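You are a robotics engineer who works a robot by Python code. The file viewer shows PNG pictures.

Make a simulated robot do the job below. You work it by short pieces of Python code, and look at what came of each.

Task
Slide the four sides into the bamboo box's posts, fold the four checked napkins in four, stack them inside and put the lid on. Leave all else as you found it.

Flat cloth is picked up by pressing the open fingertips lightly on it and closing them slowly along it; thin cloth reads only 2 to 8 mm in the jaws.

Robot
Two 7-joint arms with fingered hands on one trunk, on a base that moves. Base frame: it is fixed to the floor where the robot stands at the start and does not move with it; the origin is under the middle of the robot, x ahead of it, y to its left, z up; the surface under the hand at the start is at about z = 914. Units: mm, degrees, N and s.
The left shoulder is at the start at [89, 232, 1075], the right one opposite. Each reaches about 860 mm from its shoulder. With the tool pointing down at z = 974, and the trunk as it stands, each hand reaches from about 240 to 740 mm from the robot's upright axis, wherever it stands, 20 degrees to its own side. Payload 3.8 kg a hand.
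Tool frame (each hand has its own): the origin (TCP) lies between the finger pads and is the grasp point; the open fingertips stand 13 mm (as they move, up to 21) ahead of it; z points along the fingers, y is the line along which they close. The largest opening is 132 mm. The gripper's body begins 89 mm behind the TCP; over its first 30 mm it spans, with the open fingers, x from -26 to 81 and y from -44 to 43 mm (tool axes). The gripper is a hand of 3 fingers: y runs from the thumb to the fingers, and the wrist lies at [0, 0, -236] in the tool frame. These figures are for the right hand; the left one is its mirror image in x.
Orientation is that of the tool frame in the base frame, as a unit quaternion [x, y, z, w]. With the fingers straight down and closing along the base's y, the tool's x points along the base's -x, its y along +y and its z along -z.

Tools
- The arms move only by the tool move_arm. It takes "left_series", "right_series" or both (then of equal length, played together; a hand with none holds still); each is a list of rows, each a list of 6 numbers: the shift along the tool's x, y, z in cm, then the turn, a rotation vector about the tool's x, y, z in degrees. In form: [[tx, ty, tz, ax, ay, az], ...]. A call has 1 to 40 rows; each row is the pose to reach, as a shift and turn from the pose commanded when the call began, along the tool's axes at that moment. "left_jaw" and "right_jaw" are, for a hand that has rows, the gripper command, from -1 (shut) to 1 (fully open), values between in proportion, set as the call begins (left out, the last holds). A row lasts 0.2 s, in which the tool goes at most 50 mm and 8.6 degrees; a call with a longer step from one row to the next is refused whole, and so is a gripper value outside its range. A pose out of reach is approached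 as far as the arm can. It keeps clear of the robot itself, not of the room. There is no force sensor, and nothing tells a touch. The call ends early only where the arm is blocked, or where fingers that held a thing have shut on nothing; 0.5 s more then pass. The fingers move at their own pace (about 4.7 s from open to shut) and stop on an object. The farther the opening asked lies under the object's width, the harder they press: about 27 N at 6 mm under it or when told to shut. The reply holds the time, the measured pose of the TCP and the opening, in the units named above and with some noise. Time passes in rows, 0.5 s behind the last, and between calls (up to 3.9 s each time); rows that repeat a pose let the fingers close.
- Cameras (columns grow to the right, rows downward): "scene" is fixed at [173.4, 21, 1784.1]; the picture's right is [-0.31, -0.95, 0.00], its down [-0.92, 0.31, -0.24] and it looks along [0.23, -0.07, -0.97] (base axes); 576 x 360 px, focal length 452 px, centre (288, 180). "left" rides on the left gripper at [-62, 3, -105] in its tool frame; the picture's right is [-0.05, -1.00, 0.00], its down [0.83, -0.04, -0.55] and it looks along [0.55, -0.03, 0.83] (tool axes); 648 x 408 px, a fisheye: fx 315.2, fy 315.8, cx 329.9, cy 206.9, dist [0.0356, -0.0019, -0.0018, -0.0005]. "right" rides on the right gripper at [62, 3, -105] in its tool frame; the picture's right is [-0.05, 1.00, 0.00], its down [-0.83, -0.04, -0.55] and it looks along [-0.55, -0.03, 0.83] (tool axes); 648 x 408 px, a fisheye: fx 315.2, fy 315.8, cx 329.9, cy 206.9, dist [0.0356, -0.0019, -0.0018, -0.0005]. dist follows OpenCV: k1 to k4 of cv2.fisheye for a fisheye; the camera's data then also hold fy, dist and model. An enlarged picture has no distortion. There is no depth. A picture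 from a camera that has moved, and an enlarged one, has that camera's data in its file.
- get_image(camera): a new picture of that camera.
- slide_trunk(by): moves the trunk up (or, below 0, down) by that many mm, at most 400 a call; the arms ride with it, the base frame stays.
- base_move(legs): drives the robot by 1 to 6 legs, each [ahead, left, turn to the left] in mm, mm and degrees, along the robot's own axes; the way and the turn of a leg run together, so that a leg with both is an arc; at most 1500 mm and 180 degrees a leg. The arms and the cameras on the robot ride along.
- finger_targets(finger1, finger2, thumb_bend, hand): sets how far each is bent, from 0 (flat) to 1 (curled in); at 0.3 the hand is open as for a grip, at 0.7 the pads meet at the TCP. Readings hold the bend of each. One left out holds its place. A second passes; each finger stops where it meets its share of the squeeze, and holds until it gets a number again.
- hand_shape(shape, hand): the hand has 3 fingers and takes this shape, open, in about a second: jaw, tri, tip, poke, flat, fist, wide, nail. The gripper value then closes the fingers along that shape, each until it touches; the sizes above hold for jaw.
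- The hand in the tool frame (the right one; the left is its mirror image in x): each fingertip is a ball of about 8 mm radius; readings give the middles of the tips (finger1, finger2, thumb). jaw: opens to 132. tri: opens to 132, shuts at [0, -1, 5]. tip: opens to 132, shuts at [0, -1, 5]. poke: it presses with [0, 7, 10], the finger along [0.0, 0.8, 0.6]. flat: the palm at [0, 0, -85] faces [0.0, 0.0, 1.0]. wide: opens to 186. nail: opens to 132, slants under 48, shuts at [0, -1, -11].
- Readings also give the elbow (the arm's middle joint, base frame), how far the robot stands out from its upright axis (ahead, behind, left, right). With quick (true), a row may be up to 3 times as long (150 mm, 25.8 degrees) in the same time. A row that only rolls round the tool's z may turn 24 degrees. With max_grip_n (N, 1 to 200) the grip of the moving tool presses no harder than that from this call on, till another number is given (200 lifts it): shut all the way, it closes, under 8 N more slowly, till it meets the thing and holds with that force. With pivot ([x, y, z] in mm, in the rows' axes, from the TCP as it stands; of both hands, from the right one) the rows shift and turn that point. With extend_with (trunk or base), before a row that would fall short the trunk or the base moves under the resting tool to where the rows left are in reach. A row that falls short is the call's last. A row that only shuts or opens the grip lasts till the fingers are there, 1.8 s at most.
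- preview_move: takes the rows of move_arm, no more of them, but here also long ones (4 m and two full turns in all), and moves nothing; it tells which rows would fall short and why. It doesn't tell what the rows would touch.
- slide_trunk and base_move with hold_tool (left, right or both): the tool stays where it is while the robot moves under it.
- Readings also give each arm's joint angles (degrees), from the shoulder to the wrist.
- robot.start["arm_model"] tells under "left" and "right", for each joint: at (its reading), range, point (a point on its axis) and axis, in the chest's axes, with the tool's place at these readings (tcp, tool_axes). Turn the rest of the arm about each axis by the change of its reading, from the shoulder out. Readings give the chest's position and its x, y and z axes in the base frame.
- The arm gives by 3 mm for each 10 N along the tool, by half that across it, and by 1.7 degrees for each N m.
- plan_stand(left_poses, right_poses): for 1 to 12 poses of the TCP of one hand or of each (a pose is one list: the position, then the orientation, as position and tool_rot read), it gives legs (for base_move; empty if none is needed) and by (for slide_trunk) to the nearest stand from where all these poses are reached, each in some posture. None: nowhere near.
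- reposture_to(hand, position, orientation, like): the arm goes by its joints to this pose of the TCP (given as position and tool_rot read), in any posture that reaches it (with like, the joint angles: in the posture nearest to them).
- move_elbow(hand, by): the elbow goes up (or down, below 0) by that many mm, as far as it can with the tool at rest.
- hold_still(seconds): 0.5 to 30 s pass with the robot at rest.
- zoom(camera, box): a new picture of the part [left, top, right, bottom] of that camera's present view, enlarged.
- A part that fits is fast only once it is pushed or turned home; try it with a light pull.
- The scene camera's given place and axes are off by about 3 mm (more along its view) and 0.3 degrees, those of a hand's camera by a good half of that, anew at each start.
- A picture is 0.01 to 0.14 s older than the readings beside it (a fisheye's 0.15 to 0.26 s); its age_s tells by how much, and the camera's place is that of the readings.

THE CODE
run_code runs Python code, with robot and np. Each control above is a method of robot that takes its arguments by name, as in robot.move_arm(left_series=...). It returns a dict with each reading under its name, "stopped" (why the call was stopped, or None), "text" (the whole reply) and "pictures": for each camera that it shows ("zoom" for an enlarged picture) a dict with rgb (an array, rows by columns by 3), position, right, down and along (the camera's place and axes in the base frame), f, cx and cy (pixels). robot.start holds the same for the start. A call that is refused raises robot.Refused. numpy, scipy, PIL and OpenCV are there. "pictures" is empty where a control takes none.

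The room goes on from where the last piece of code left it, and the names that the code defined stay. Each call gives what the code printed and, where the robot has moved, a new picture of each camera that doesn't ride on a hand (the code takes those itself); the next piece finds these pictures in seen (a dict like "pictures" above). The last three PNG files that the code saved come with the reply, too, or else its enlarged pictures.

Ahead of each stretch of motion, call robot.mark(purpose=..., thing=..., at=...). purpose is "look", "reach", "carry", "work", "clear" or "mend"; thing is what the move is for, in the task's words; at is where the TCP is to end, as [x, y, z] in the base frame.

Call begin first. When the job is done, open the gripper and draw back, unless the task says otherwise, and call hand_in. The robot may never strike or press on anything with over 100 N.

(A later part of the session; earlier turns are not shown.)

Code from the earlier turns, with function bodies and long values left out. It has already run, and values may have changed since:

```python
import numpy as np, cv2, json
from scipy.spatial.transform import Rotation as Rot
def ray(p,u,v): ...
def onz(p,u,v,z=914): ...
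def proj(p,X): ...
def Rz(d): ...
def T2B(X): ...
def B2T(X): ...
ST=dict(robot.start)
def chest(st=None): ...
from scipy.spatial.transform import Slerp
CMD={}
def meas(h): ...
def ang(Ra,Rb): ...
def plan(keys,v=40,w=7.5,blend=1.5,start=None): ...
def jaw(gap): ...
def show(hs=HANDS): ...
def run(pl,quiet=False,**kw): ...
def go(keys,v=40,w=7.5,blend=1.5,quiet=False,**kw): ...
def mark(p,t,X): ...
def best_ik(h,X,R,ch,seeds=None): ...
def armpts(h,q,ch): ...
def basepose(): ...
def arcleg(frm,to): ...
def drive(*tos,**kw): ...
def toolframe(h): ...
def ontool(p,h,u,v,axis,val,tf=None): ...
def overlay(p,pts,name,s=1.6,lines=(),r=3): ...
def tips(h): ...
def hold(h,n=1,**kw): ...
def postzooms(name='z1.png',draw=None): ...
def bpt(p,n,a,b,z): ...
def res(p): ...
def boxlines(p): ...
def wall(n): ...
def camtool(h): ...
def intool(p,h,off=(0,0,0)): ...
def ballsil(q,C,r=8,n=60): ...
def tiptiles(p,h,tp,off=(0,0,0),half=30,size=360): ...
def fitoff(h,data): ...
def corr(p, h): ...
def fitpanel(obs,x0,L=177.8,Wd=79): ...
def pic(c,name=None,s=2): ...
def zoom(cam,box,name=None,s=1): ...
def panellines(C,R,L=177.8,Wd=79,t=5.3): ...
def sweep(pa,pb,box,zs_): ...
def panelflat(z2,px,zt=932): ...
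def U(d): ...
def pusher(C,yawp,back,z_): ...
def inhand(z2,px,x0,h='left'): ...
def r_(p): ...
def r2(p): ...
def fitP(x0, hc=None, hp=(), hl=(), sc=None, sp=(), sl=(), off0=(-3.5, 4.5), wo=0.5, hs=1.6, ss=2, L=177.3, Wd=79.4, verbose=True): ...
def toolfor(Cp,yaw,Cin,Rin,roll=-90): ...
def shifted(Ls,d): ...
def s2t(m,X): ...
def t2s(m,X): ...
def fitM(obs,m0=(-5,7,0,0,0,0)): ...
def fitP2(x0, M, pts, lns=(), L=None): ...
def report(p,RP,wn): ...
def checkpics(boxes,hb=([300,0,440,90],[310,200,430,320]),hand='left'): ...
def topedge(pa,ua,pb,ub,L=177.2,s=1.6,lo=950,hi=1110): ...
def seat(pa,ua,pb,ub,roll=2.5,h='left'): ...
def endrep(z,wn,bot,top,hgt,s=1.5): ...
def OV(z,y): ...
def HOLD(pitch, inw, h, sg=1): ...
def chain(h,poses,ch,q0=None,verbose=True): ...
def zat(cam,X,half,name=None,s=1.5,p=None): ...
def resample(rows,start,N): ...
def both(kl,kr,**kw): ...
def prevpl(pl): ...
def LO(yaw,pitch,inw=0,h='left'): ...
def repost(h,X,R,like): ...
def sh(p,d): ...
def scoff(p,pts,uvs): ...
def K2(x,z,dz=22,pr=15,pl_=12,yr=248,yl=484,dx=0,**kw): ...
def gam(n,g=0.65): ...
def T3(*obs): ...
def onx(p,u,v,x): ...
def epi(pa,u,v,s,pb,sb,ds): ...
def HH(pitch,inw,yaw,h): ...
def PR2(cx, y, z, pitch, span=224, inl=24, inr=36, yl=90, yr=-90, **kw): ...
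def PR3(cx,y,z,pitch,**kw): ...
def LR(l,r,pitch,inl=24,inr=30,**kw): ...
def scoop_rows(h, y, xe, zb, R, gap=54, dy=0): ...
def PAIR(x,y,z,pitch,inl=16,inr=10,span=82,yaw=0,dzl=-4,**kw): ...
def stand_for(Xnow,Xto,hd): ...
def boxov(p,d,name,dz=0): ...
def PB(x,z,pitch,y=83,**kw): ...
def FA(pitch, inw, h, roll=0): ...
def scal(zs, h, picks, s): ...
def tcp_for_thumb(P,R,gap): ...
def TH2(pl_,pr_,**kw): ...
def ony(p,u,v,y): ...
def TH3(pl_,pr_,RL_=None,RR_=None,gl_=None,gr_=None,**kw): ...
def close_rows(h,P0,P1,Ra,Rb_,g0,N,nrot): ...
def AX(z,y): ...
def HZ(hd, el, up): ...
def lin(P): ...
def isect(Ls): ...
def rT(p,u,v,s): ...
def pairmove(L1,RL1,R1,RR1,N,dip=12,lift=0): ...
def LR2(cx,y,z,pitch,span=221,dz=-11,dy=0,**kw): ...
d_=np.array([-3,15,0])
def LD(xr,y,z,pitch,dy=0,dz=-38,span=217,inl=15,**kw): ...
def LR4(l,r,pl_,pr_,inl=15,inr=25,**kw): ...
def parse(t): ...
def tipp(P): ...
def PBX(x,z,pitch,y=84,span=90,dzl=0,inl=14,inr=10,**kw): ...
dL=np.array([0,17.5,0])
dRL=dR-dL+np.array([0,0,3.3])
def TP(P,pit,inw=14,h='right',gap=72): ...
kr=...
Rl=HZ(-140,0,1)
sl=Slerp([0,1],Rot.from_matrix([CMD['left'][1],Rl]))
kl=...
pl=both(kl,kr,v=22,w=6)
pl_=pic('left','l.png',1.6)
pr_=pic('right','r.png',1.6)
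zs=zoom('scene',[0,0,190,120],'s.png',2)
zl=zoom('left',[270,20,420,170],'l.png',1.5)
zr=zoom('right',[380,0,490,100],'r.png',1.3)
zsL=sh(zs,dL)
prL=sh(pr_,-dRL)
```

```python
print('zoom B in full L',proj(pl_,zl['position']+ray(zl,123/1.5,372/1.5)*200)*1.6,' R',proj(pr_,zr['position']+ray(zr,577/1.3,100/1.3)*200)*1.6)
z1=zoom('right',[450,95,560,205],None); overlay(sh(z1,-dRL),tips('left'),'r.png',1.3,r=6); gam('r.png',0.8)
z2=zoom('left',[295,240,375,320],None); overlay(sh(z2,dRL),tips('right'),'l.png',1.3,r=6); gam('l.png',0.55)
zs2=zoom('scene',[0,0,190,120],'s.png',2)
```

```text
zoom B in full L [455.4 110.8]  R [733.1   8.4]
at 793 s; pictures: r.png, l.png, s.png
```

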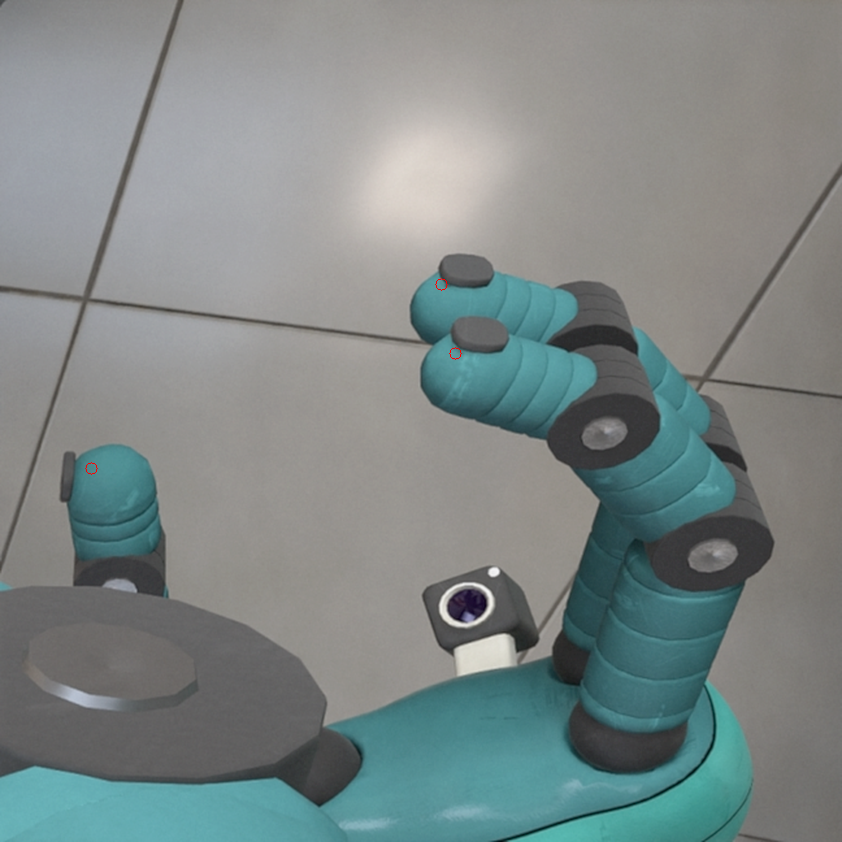

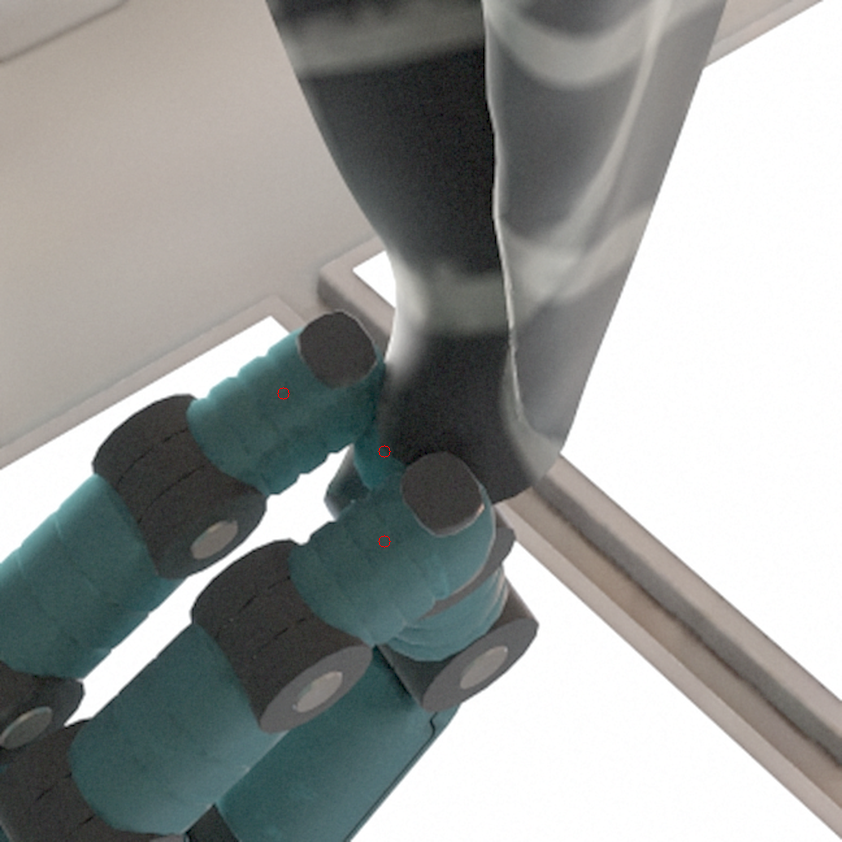

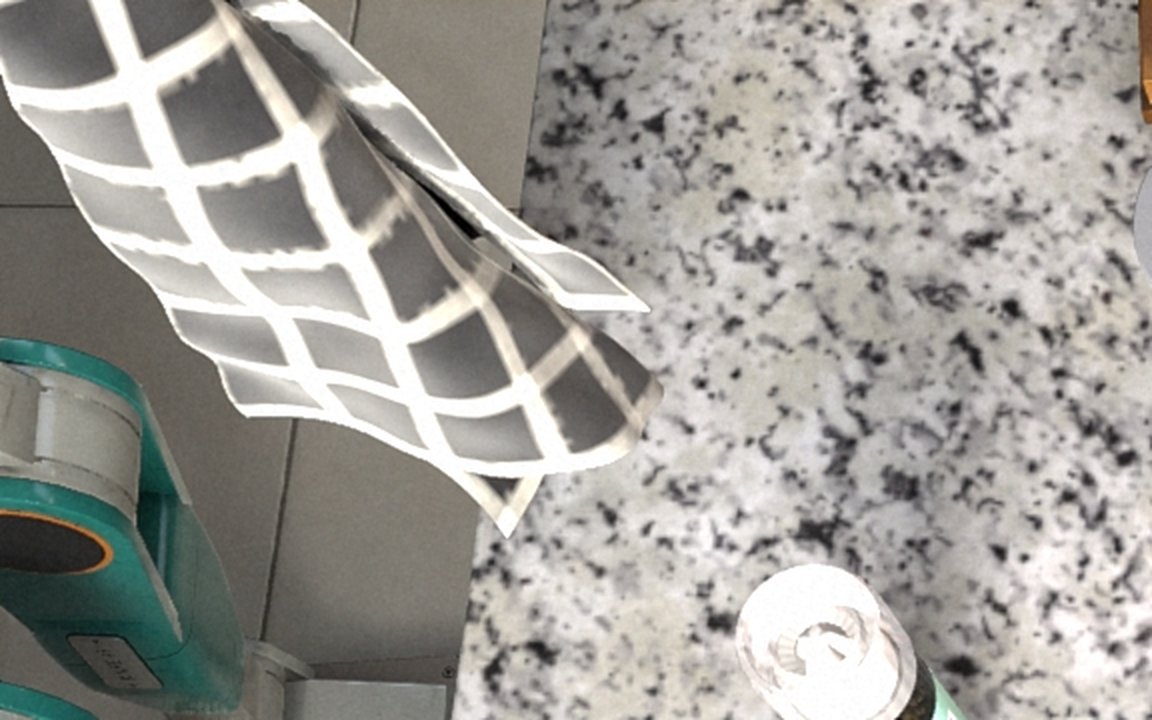

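```python
zsL=sh(zs2,dL); zrL=sh(zr,-dRL)
print('B',T3((zl,123,372,1.5),(zsL,247,415,2)),T3((zl,123,372,1.5),(zrL,577,100,1.3)),T3((zsL,247,415,2),(zrL,577,100,1.3)),T3((zl,123,372,1.5),(zsL,247,415,2),(zrL,577,100,1.3)))
print('edge s1',T3((zl,178,625,1.5),(zsL,218,355,2)))
print('edge s2',T3((zl,213,832,1.5),(zsL,165,295,2)))
print('x11',T3((zl,305,575,1.5),(zsL,310,382,2)),'x12',T3((zl,345,765,1.5),(zsL,268,305,2)))
for (u,v,z) in [(247,415,1020),(340,417,1020),(440,462,1018),(560,468,1012),(635,430,1005)]: print((B2T(onz(zsL,u/2,v/2,z))).round())
for (u,v,z) in [(577,100,1020),(440,105,1020),(340,80,1020),(200,0,1018),(608,320,985),(560,275,975),(485,208,960)]: print('r',(B2T(onz(zrL,u/1.3,v/1.3,z))).round())
```

```text
B (array([ 550.9,  551.3, 1021.6]), array([1.5, 1.5])) (array([ 552.1,  551.4, 1021. ]), array([0.9, 0.9])) (array([ 550.9,  552.5, 1021.8]), array([0.6, 0.6])) (array([ 551.4,  551.9, 1021.3]), array([1.7, 1.5, 0.4]))
edge s1 (array([ 551.8,  542.5, 1056.7]), array([0.5, 0.5]))
edge s2 (array([ 552. ,  537.8, 1091. ]), array([1.6, 1.6]))
x11 (array([ 545. ,  514.5, 1054.6]), array([1.5, 1.5])) x12 (array([ 553.6,  512.3, 1084.1]), array([1.9, 1.9]))
[ 551.  554. 1020.]
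[ 551.  525. 1020.]
[ 537.  493. 1018.]
[ 538.  459. 1012.]
[ 555.  440. 1005.]
r [ 552.  552. 1020.]
r [ 553.  533. 1020.]
r [ 550.  518. 1020.]
r [ 541.  496. 1018.]
r [588. 567. 985.]
r [584. 558. 975.]
r [578. 544. 960.]
at 793 s; pictures: none, as the robot has not moved
```

```python
for hd,el in [(-100,0),(-105,-10),(-112,0),(-112,-10)]:
    R=HZ(hd,el,1); Pp=np.array([551.5,530,1038.]); X=Pp-5*R[:,2]
    keys=[dict(left=([620,635,1042],HZ((hd-140)/2,el/2,1))),dict(left=(X-R[:,2]*62,R)),dict(left=(X,R))]
    print(hd,el); chain('left',[CMD['left']]+[k['left'] for k in keys],chest()); prevpl(plan(keys,v=20))
```

```text
-100 0
   left [ 690.  615. 1045.] [ 37.  36. -44. 123.   6. -27. -49.] 0.0
   left [ 620.  635. 1042.] [ 28.   4. -48. 121. -29. -51. -52.] 0.0
   left [ 563.  596. 1038.] [ 31. -18. -49.  94. -61. -59. -37.] 0.2
   left [ 552.  535. 1038.] [ 42. -18. -42.  83. -58. -55. -32.] 0.2
12 rows: every row is in reach
-105 -10
   left [ 690.  615. 1045.] [ 37.  36. -44. 123.   6. -27. -49.] 0.0
   left [ 620.  635. 1042.] [ 34.   8. -49. 123. -20. -59. -51.] 0.0
   left [ 569.  594. 1050.] [ 41. -12. -48. 102. -38. -72. -46.] 0.0
   left [ 553.  535. 1039.] [ 48. -13. -42.  89. -36. -64. -42.] 0.2
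12 rows: every row is in reach
-112 0
   left [ 690.  615. 1045.] [ 37.  36. -44. 123.   6. -27. -49.] 0.0
   left [ 620.  635. 1042.] [ 30.  10. -48. 122. -20. -47. -52.] 0.0
   left [ 577.  592. 1038.] [ 31.  -8. -46. 104. -43. -50. -46.] 0.0
   left [ 553.  535. 1038.] [ 39. -11. -40.  90. -42. -45. -43.] 0.2
12 rows: every row is in reach
-112 -10
   left [ 690.  615. 1045.] [ 37.  36. -44. 123.   6. -27. -49.] 0.0
   left [ 620.  635. 1042.] [ 35.  12. -49. 123. -15. -56. -51.] 0.0
   left [ 576.  591. 1050.] [ 42.  -5. -47. 107. -28. -69. -48.] 0.0
   left [ 553.  535. 1039.] [ 48.  -7. -43.  93. -26. -60. -45.] 0.2
12 rows: every row is in reach
at 793 s; pictures: scene
```

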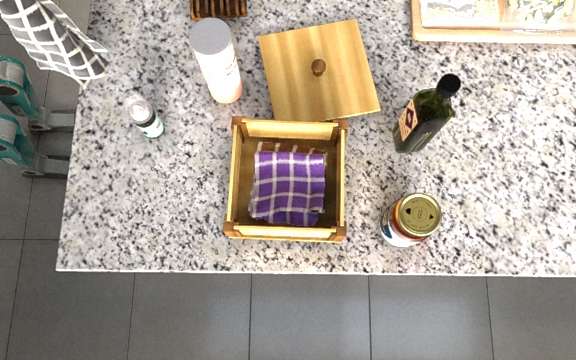

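```python
Rr=Rz(-35)@CMD['right'][1]; Rl=HZ(-113,-5,1)
Bp=np.array([592.6,547,1033.]); Xs=Bp+np.array([0,0,17])-Rl[:,2]*48
pl=both([dict(left=([650,625,1050],HZ(-125,-3,1))),dict(left=(Xs,Rl))],[dict(right=([579,498,1297],Rr))],v=12,w=4)
if prevpl(pl):
    mark('reach','black napkin',Xs); run(pl,left_jaw=jaw(26))
```

```text
11 rows: every row is in reach
left T [ 611.9  591.5 1053.7] err [ 0.6  0.5 -0.5] aerr 0.4 gap 25.6 q [ 38   0 -46 114 -29 -62 -49] elb [936. 900. 908.]
right T [ 579.1  498.9 1296. ] err [ 0.1  0.9 -1. ] aerr 0.3 gap 0.0 q [ 127   53  -82   66  102  -93 -105] elb [ 398.  803. 1391.]
at 797 s; pictures: scene
```

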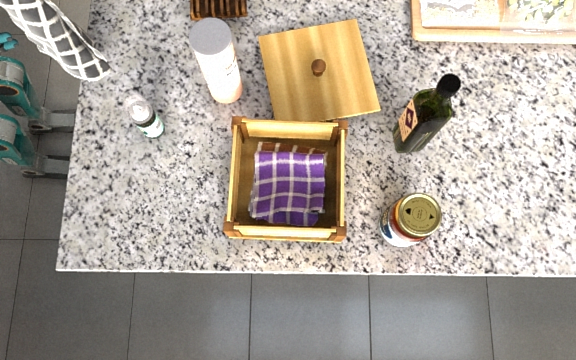

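```python
zl=zoom('left',[260,50,420,210],'l.png',1.5); gam('l.png',0.55); zr=zoom('right',[380,0,500,110],'r.png',1.3); zs=zoom('scene',[0,0,130,81],'s.png',2)
```

```text
at 797 s; pictures: l.png, r.png, s.png
```

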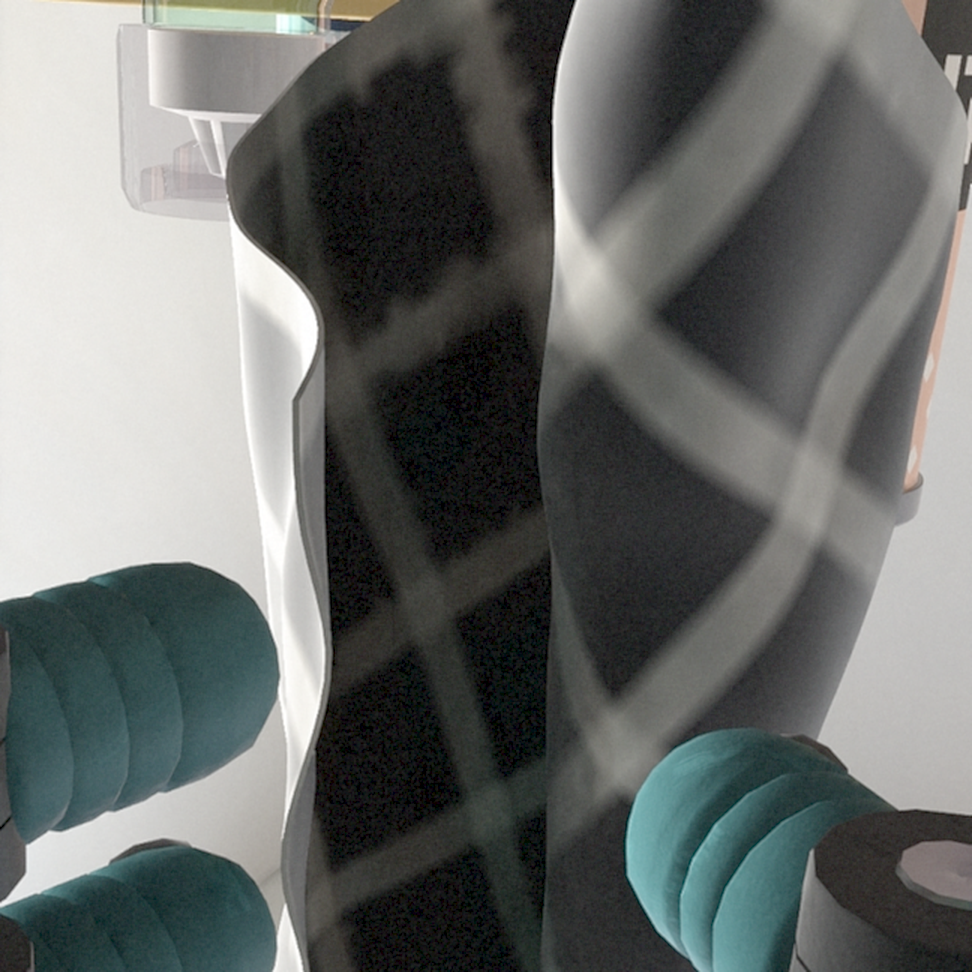

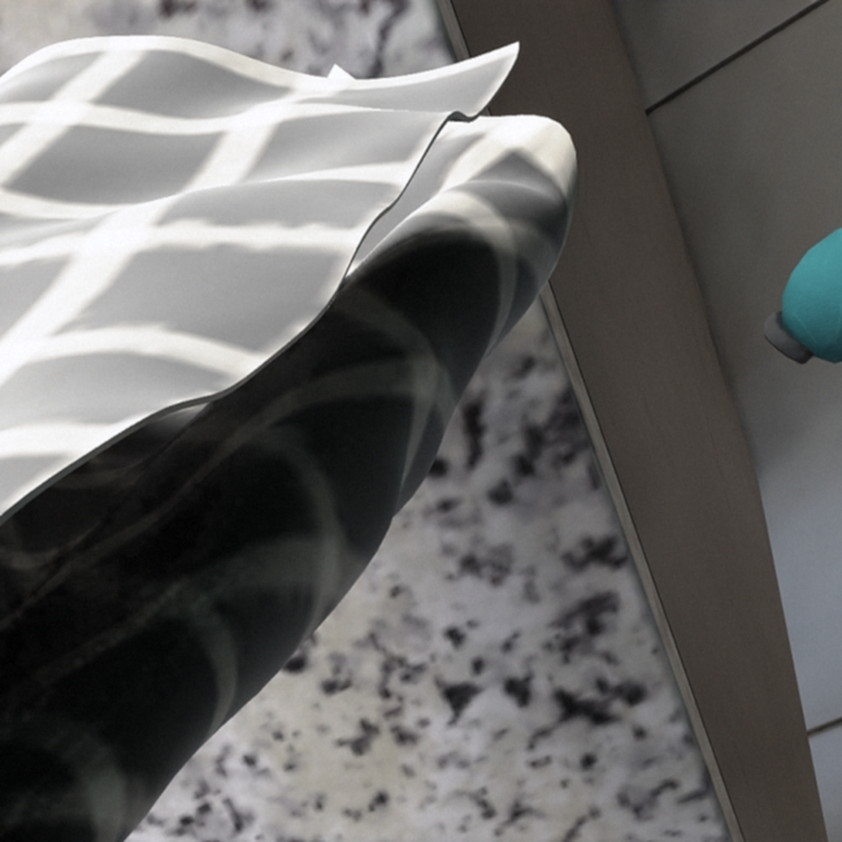

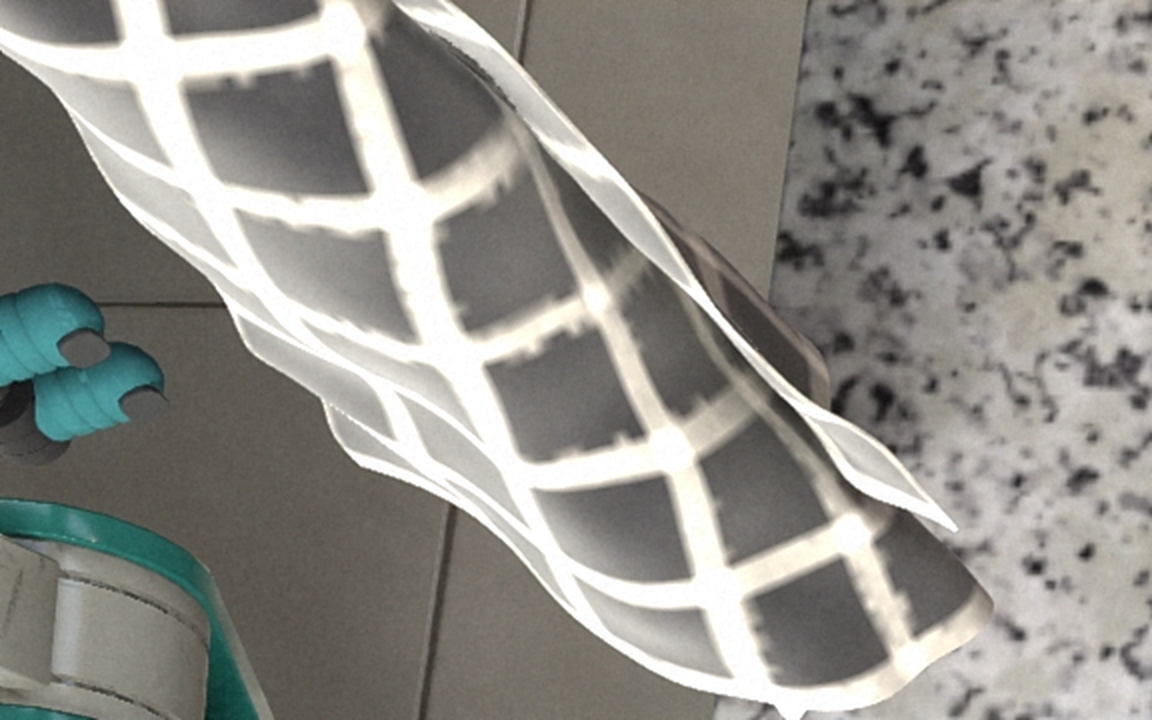

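```python
zl=zoom('left',[260,50,420,210],'l.png',1.5); gam('l.png',0.55); zr=zoom('right',[380,0,500,110],'r.png',1.3); zs=zoom('scene',[0,0,130,81],'s.png',2)
print([ (proj(sh(zs,dL),T2B(t))*2).round() for t in tips('left')])
```

```text
[array([132., 383.]), array([ 67., 327.]), array([209., 186.])]
at 797 s; pictures: l.png, r.png, s.png
```

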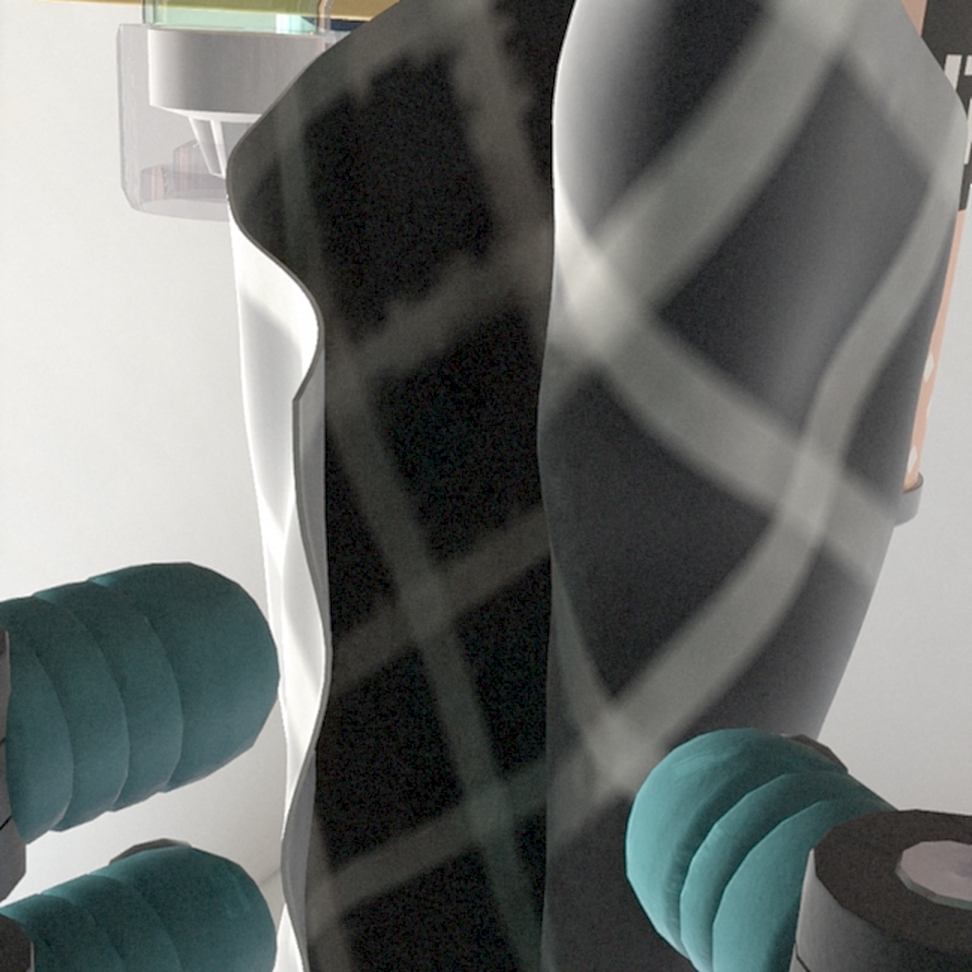

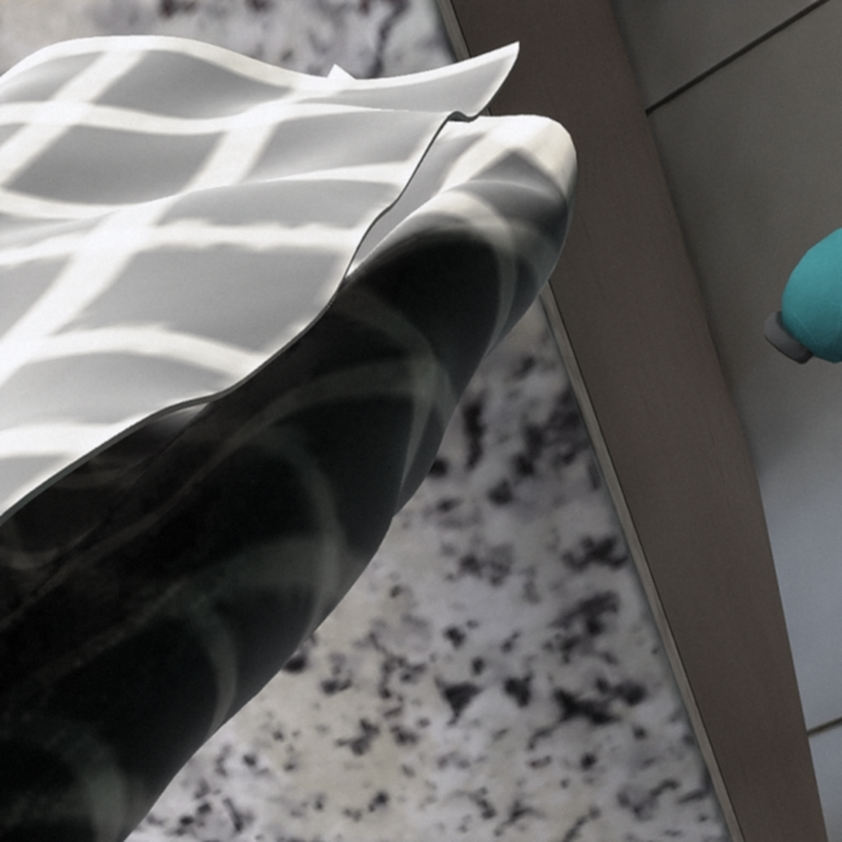

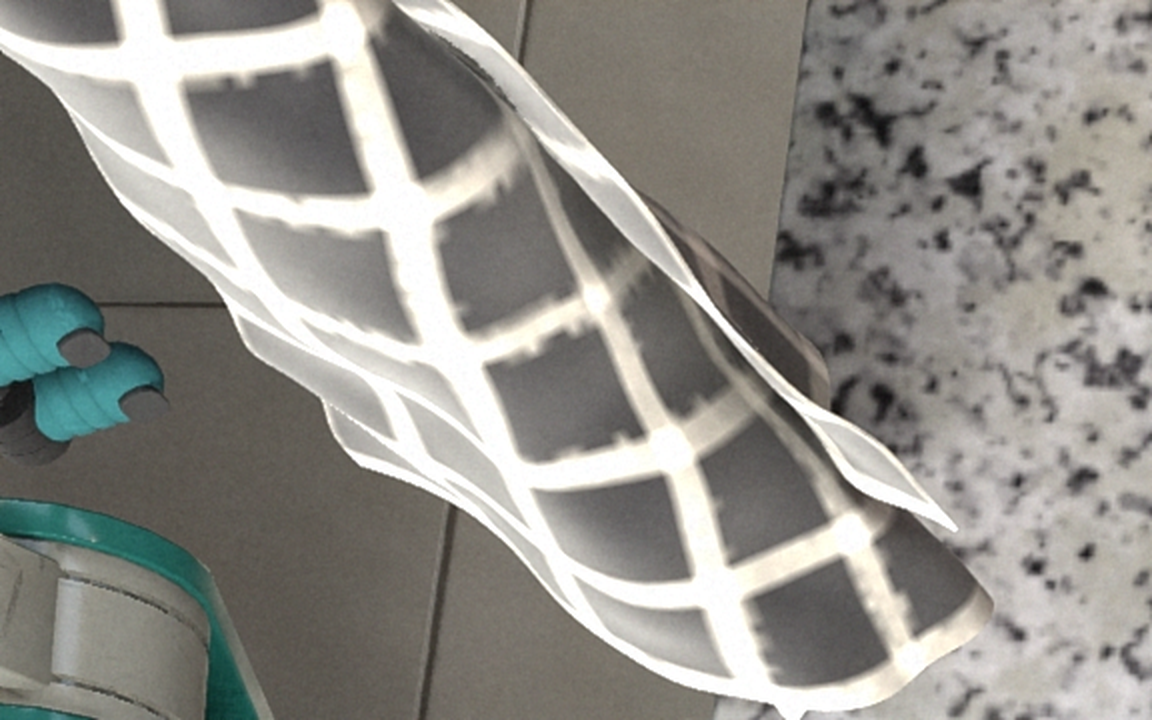

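```python
zsL=sh(zs,dL+np.array([-0.7,0.7,0])); zrL=sh(zr,-dRL)
print('B',T3((zl,297,400,1.5),(zsL,358,463,2)),T3((zl,297,400,1.5),(zrL,518,42,1.3)),T3((zsL,358,463,2),(zrL,518,42,1.3)))
print('edge',T3((zl,328,660,1.5),(zsL,322,398,2)),T3((zl,328,660,1.5),(zrL,450,113,1.3)))
print('wave',T3((zl,320,320,1.5),(zrL,400,84,1.3)))
Xl,Rm=meas('left'); print(Xl)
```

```text
B (array([ 579.7,  554.2, 1030.6]), array([0.5, 0.5])) (array([ 580.1,  551.5, 1031.3]), array([1., 1.])) (array([ 579.3,  552.1, 1033.2]), array([1.7, 1.7]))
edge (array([ 579.9,  547.5, 1056.8]), array([1., 1.])) (array([ 579.2,  542.6, 1059. ]), array([0.5, 0.5]))
wave (array([ 575. ,  534.8, 1027.1]), array([1.8, 1.8]))
[ 611.9  591.5 1053.7]
at 797 s; pictures: none, as the robot has not moved
```

```python
Rl=HZ(-108,-3,1); Pp=np.array([574.5,533,1047.]); X=Pp-5*Rl[:,2]+Rl[:,1]*4.5
mark('reach','black napkin',X)
go([dict(left=(X-Rl[:,2]*36,Rl)),dict(left=(X,Rl))],v=10,blend=1,left_jaw=jaw(22))
```

```text
left T [ 572.2  539.6 1046.1] err [ 0.5  0.5 -1.2] aerr 0.1 gap 21.6 q [ 44  -8 -44  95 -39 -57 -40] elb [886. 884. 930.]
at 799 s; pictures: scene
```

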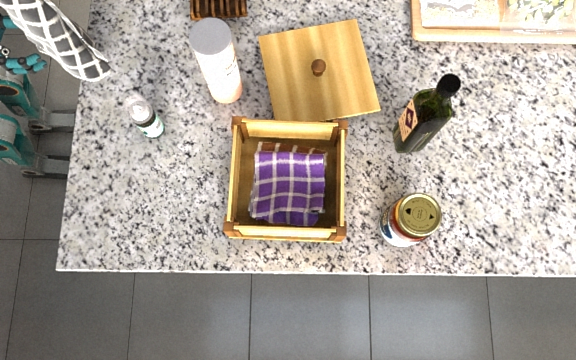

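```python
zl=zoom('left',[250,80,430,260],'l.png',1.4); gam('l.png',0.55); zr=zoom('right',[380,0,500,110],'r.png',1.3); zs=zoom('scene',[0,10,110,79],'s.png',2)
```

```text
at 799 s; pictures: l.png, r.png, s.png
```

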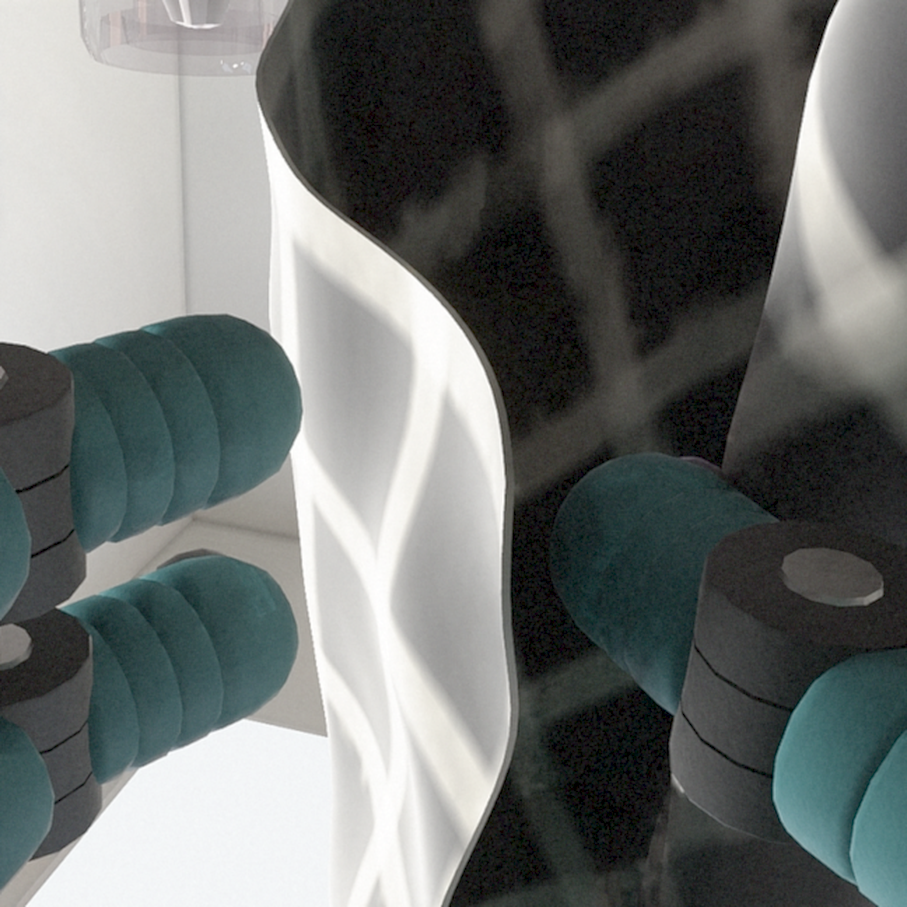

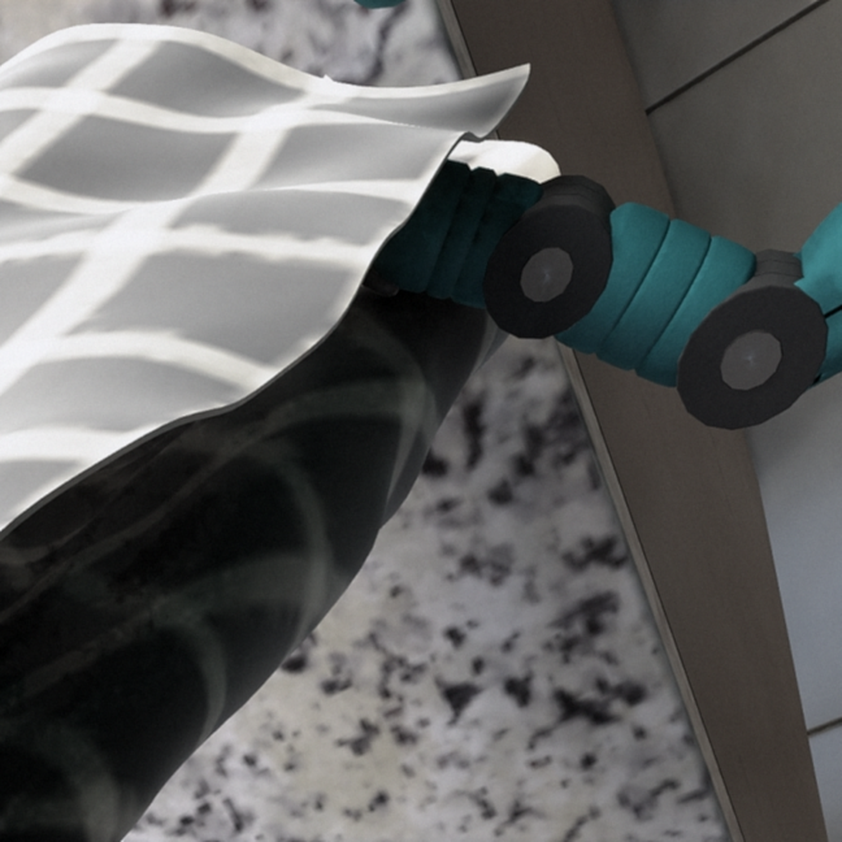

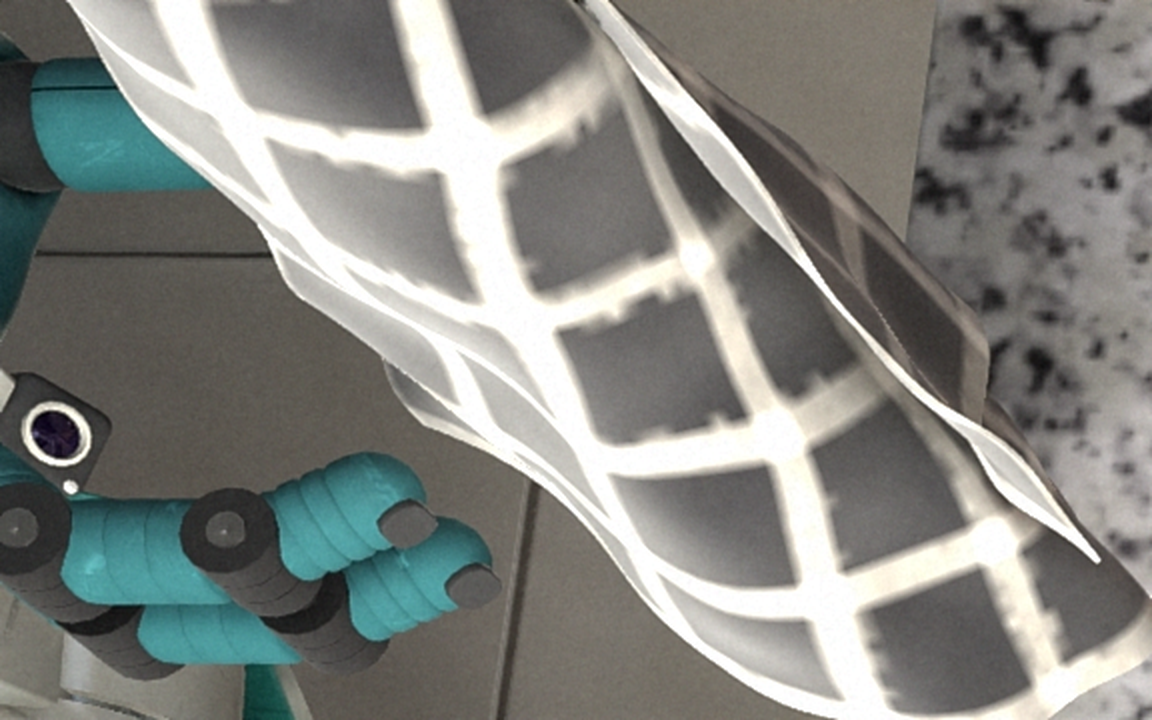

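```python
zsL=sh(zs,dL+np.array([-0.7,0.7,0])); zrL=sh(zr,-dRL); Xl,Rm=meas('left')
for C,e in [T3((zl,511,478,1.4),(zsL,424,426,2)),T3((zl,511,478,1.4),(zrL,529,64,1.3))]: print(C,e,(Rm.T@(C-Xl)).round(1))
X=CMD['left'][0]-Rl[:,1]*3
run(dict(left=[(X,Rl)]*5),left_jaw=-1,max_grip_n=15); print(ST['left_fingertips'])
```

```text
[ 582.3  554.8 1029.6] [0.2 0.2] [-17.4  -4.9 -16.6]
[ 583.1  551.7 1031.1] [1.6 1.6] [-15.8  -6.6 -14. ]
left T [ 575.3  538.8 1046.3] err [ 0.7  0.6 -1. ] aerr 0.2 gap 0.0 q [ 44  -7 -44  95 -38 -57 -40] elb [889. 885. 929.]
[[-12.0, 4.9, 7.1], [13.0, 5.9, 7.0], [0.0, -5.7, 7.2]]
at 801 s; pictures: scene
```

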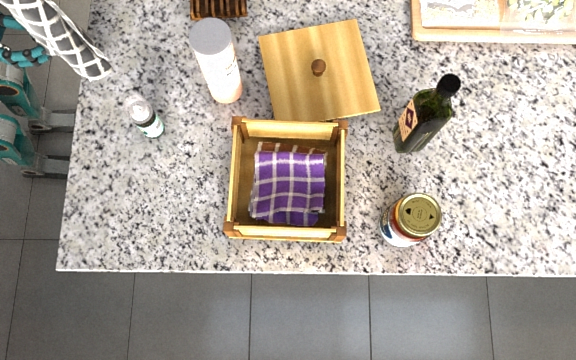

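```python
zl=zoom('left',[250,80,430,260],'l.png',1.4); gam('l.png',0.55); zr=zoom('right',[380,0,500,110],'r.png',1.3)
```

```text
at 802 s; pictures: l.png, r.png
```

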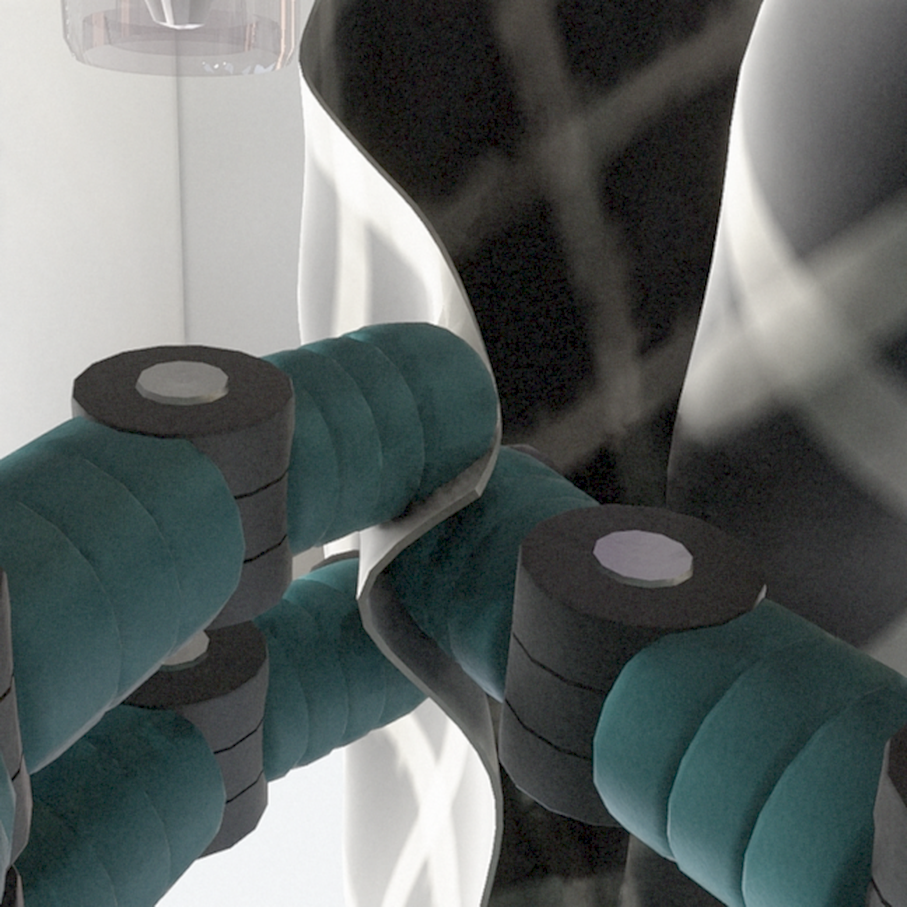

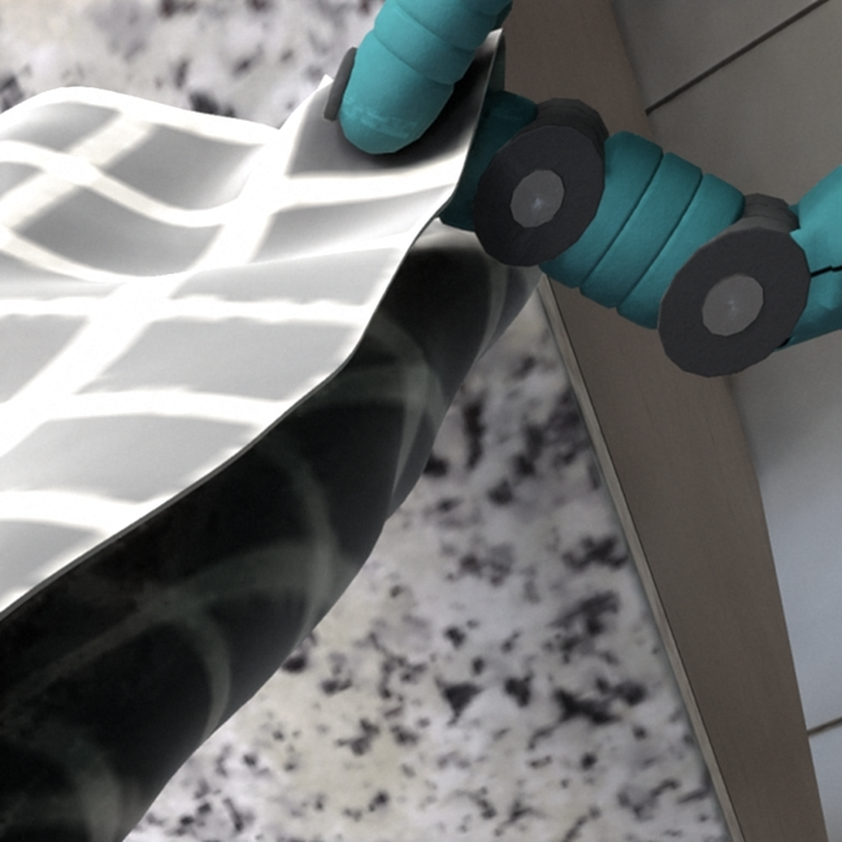

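```python
k=LR4((882,628,1186),(642,622,1200),28,28,inl=20,inr=25)
L1,RL1=k['left']; R1,RR1=k['right']; print(ang(CMD['right'][1],RR1))
pl=pairmove(L1,RL1,R1,RR1,26,dip=10,lift=20)
for i in (3,8,13,18,25): print(pl['left'][i][0].round(),pl['right'][i][0].round(),pl['right'][i][1][:,2].round(2))
if prevpl(pl):
    mark('carry','black napkin',[182,570,1200]); run(pl); drive((280,1020,-90))
```

```text
147.34121694366465
[ 615.  549. 1060.] [ 579.  510. 1302.] [ 0.  -0.4 -0.9]
[ 688.  569. 1088.] [ 581.  534. 1302.] [ 0.1 -0.3 -0.9]
[ 765.  591. 1123.] [ 592.  563. 1283.] [ 0.3 -0.3 -0.9]
[ 830.  610. 1155.] [ 611.  592. 1247.] [ 0.4 -0.3 -0.9]
[ 882.  628. 1186.] [ 642.  622. 1200.] [ 0.4 -0.4 -0.8]
26 rows: every row is in reach
left T [ 881.9  629.  1185.9] err [-0.1  1.  -0.1] aerr 0.3 gap 0.0 q [  78   60  -24  116   87  -98 -117] elb [1183.  815. 1197.]
right T [ 641.9  622.7 1199.4] err [-0.1  0.7 -0.6] aerr 0.2 gap 0.0 q [127  77 -91 117 109 -55  63] elb [ 284.  875. 1373.]
stopped None base [ 282.7 1024.1  -90.1] chest [600.9, 893.4, 1182.5] out [490.0, 280.0, 520.0, 520.0]
left T [ 419.5  569.6 1185.7] err [0. 0. 0.] aerr 0.0 gap 0.0 q [  78   60  -24  116   87  -98 -117] elb [ 725.  748. 1197.]
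right T [ 179.6  568.6 1199.4] err [0. 0. 0.] aerr 0.0 gap 0.0 q [127  77 -91 117 109 -55  63] elb [-173.  828. 1373.]
at 813 s; pictures: scene
```

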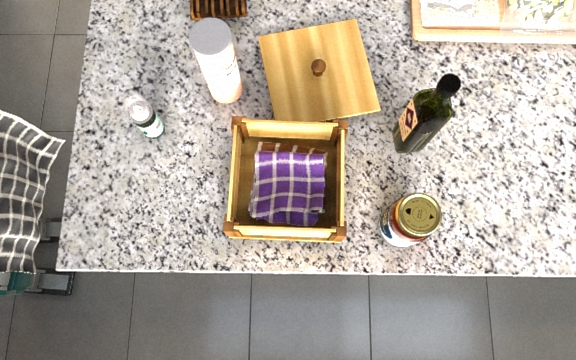

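```python
pl_=pic('left','l.png',1.6); pr_=pic('right','r.png',1.6); gam('l.png',0.65); gam('r.png',0.65); zs=zoom('scene',[0,110,300,298],'s.png',2)
print(ST['left_fingertips'],ST['right_fingertips'])
```

```text
[[-11.1, -0.4, 4.9], [12.5, 4.7, 5.9], [-0.2, -5.2, 4.8]] [[11.9, 5.1, 6.4], [-12.5, 2.1, 5.8], [-0.6, -4.2, 4.5]]
at 814 s; pictures: l.png, r.png, s.png
```

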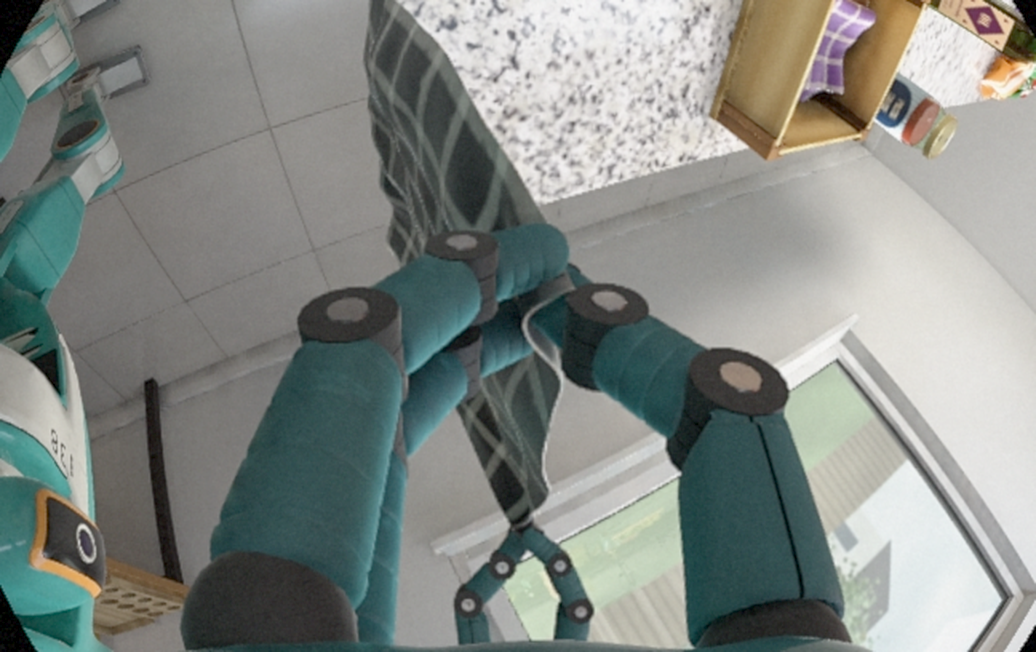

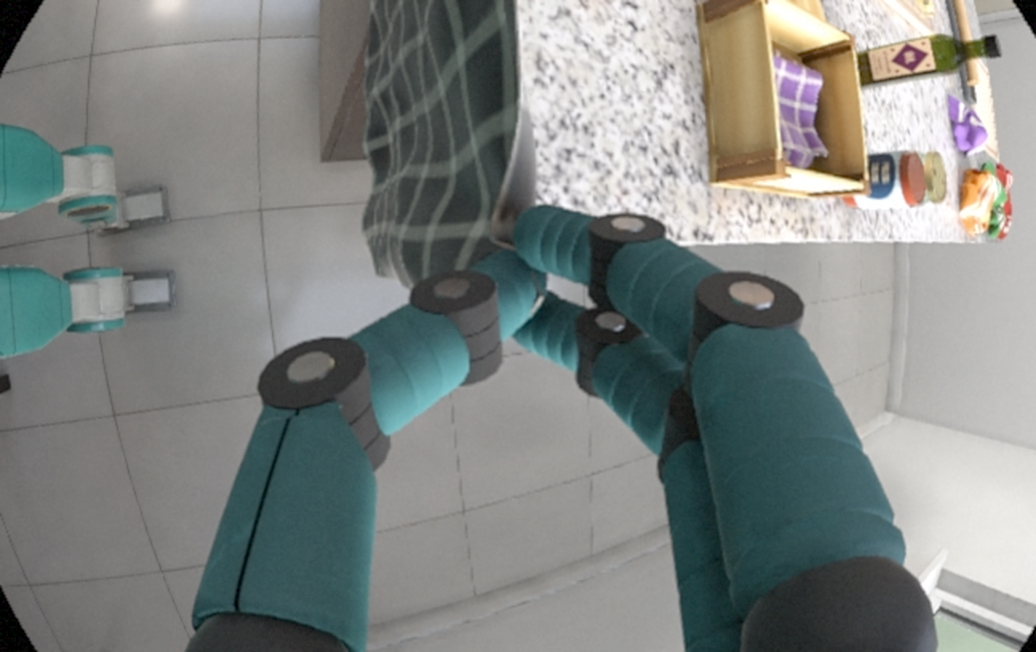

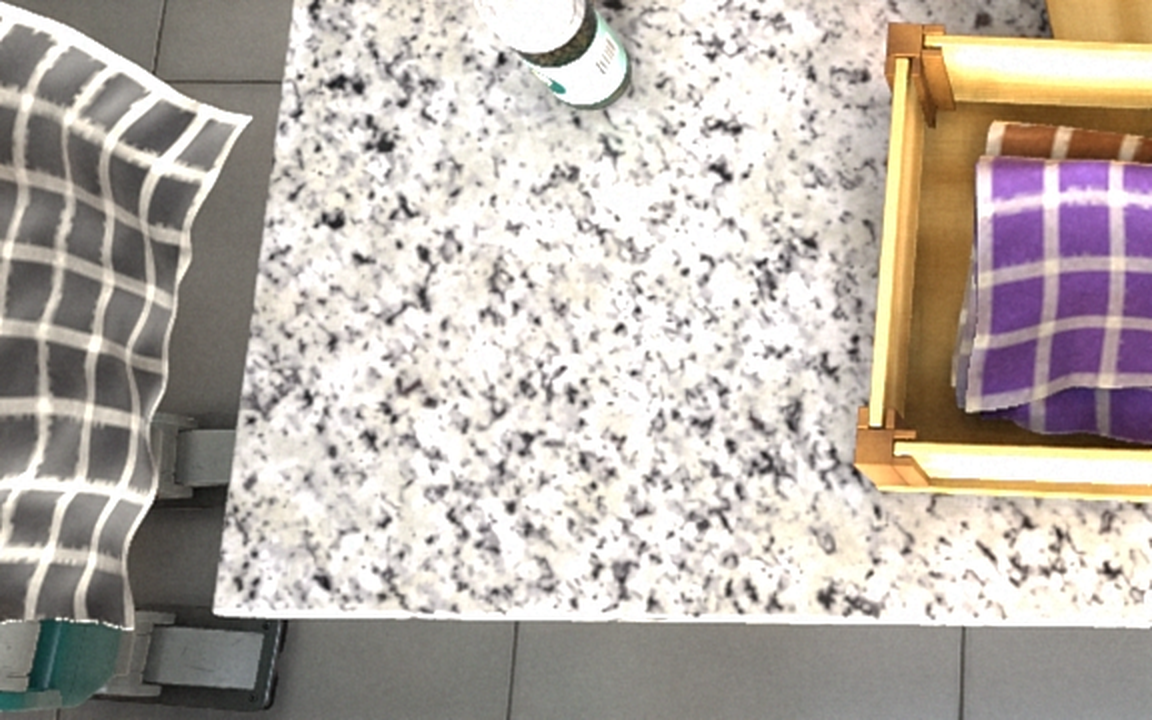

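```python
for (u,v) in [(700,243),(900,242)]: print('R edge',B2T(onz(pr_,u/1.6,v/1.6,917.5)).round(1))
for (u,v) in [(545,205),(740,150)]: print('L edge',B2T(onz(pl_,u/1.6,v/1.6,915)).round(1))
print('box post',[B2T(onz(pl_,770/1.6,158/1.6,1005)).round(1)],[B2T(onz(zs,858/2,466/2,1004)).round(1)])
for (u,v) in [(252,118),(133,630)]: print('hem',(B2T(onz(zs,u/2,v/2,940))+d_).round(1))
def LK(xr,y,z,pitch,dy=3,dz=-13,span=241,inl=18,inr=25,**kw): return LR4((xr+span,y+dy,z+dz),(xr,y,z),pitch,pitch,inl=inl,inr=inr,**kw)
keys=[LK(174,580,1180,27),LK(173,578,1152,27),LK(173,488,1117,28),LK(172,415,1082,29,inl=16),LK(168,322,1050,30,inl=14)]
pl=plan(keys,v=17,w=5,blend=1.5)
if prevpl(pl):
    mark('work','black napkin',keys[-1]['right'][0]); run(pl)
```

```text
R edge [187.3 215.6 917.5]
R edge [ 182.  -350.1  917.5]
L edge [187.6 407.8 915. ]
L edge [189.5 127.7 915. ]
box post [array([ 255.9,  200.5, 1005. ])] [array([ 255.4,  187.4, 1004. ])]
hem [436.1 529.8 940. ]
hem [178.8 554.1 940. ]
21 rows: every row is in reach
left T [ 409.2  325.4 1036.7] err [ 0.2  0.4 -0.3] aerr 0.3 gap 0.0 q [  81   37  -42   62   64  -75 -148] elb [ 611.  689. 1155.]
right T [ 167.9  322.3 1050.8] err [-0.1  0.3  0.8] aerr 0.2 gap 0.0 q [100  46 -87  59 114 -48  22] elb [ -66.  697. 1250.]
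at 818 s; pictures: scene
```

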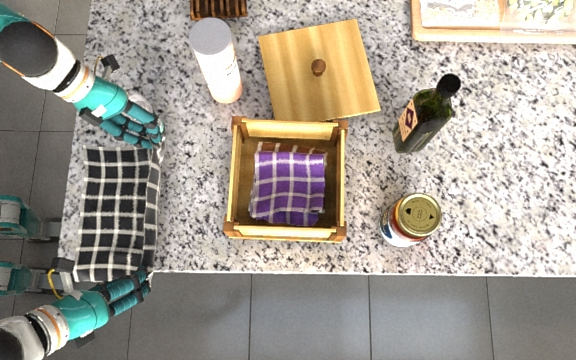

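```python
pl_=pic('left','l.png',1.6); pr_=pic('right','r.png',1.6); gam('l.png',0.7); gam('r.png',0.7); zs=zoom('scene',[0,110,300,298],'s.png',2)
```

```text
at 819 s; pictures: l.png, r.png, s.png
```

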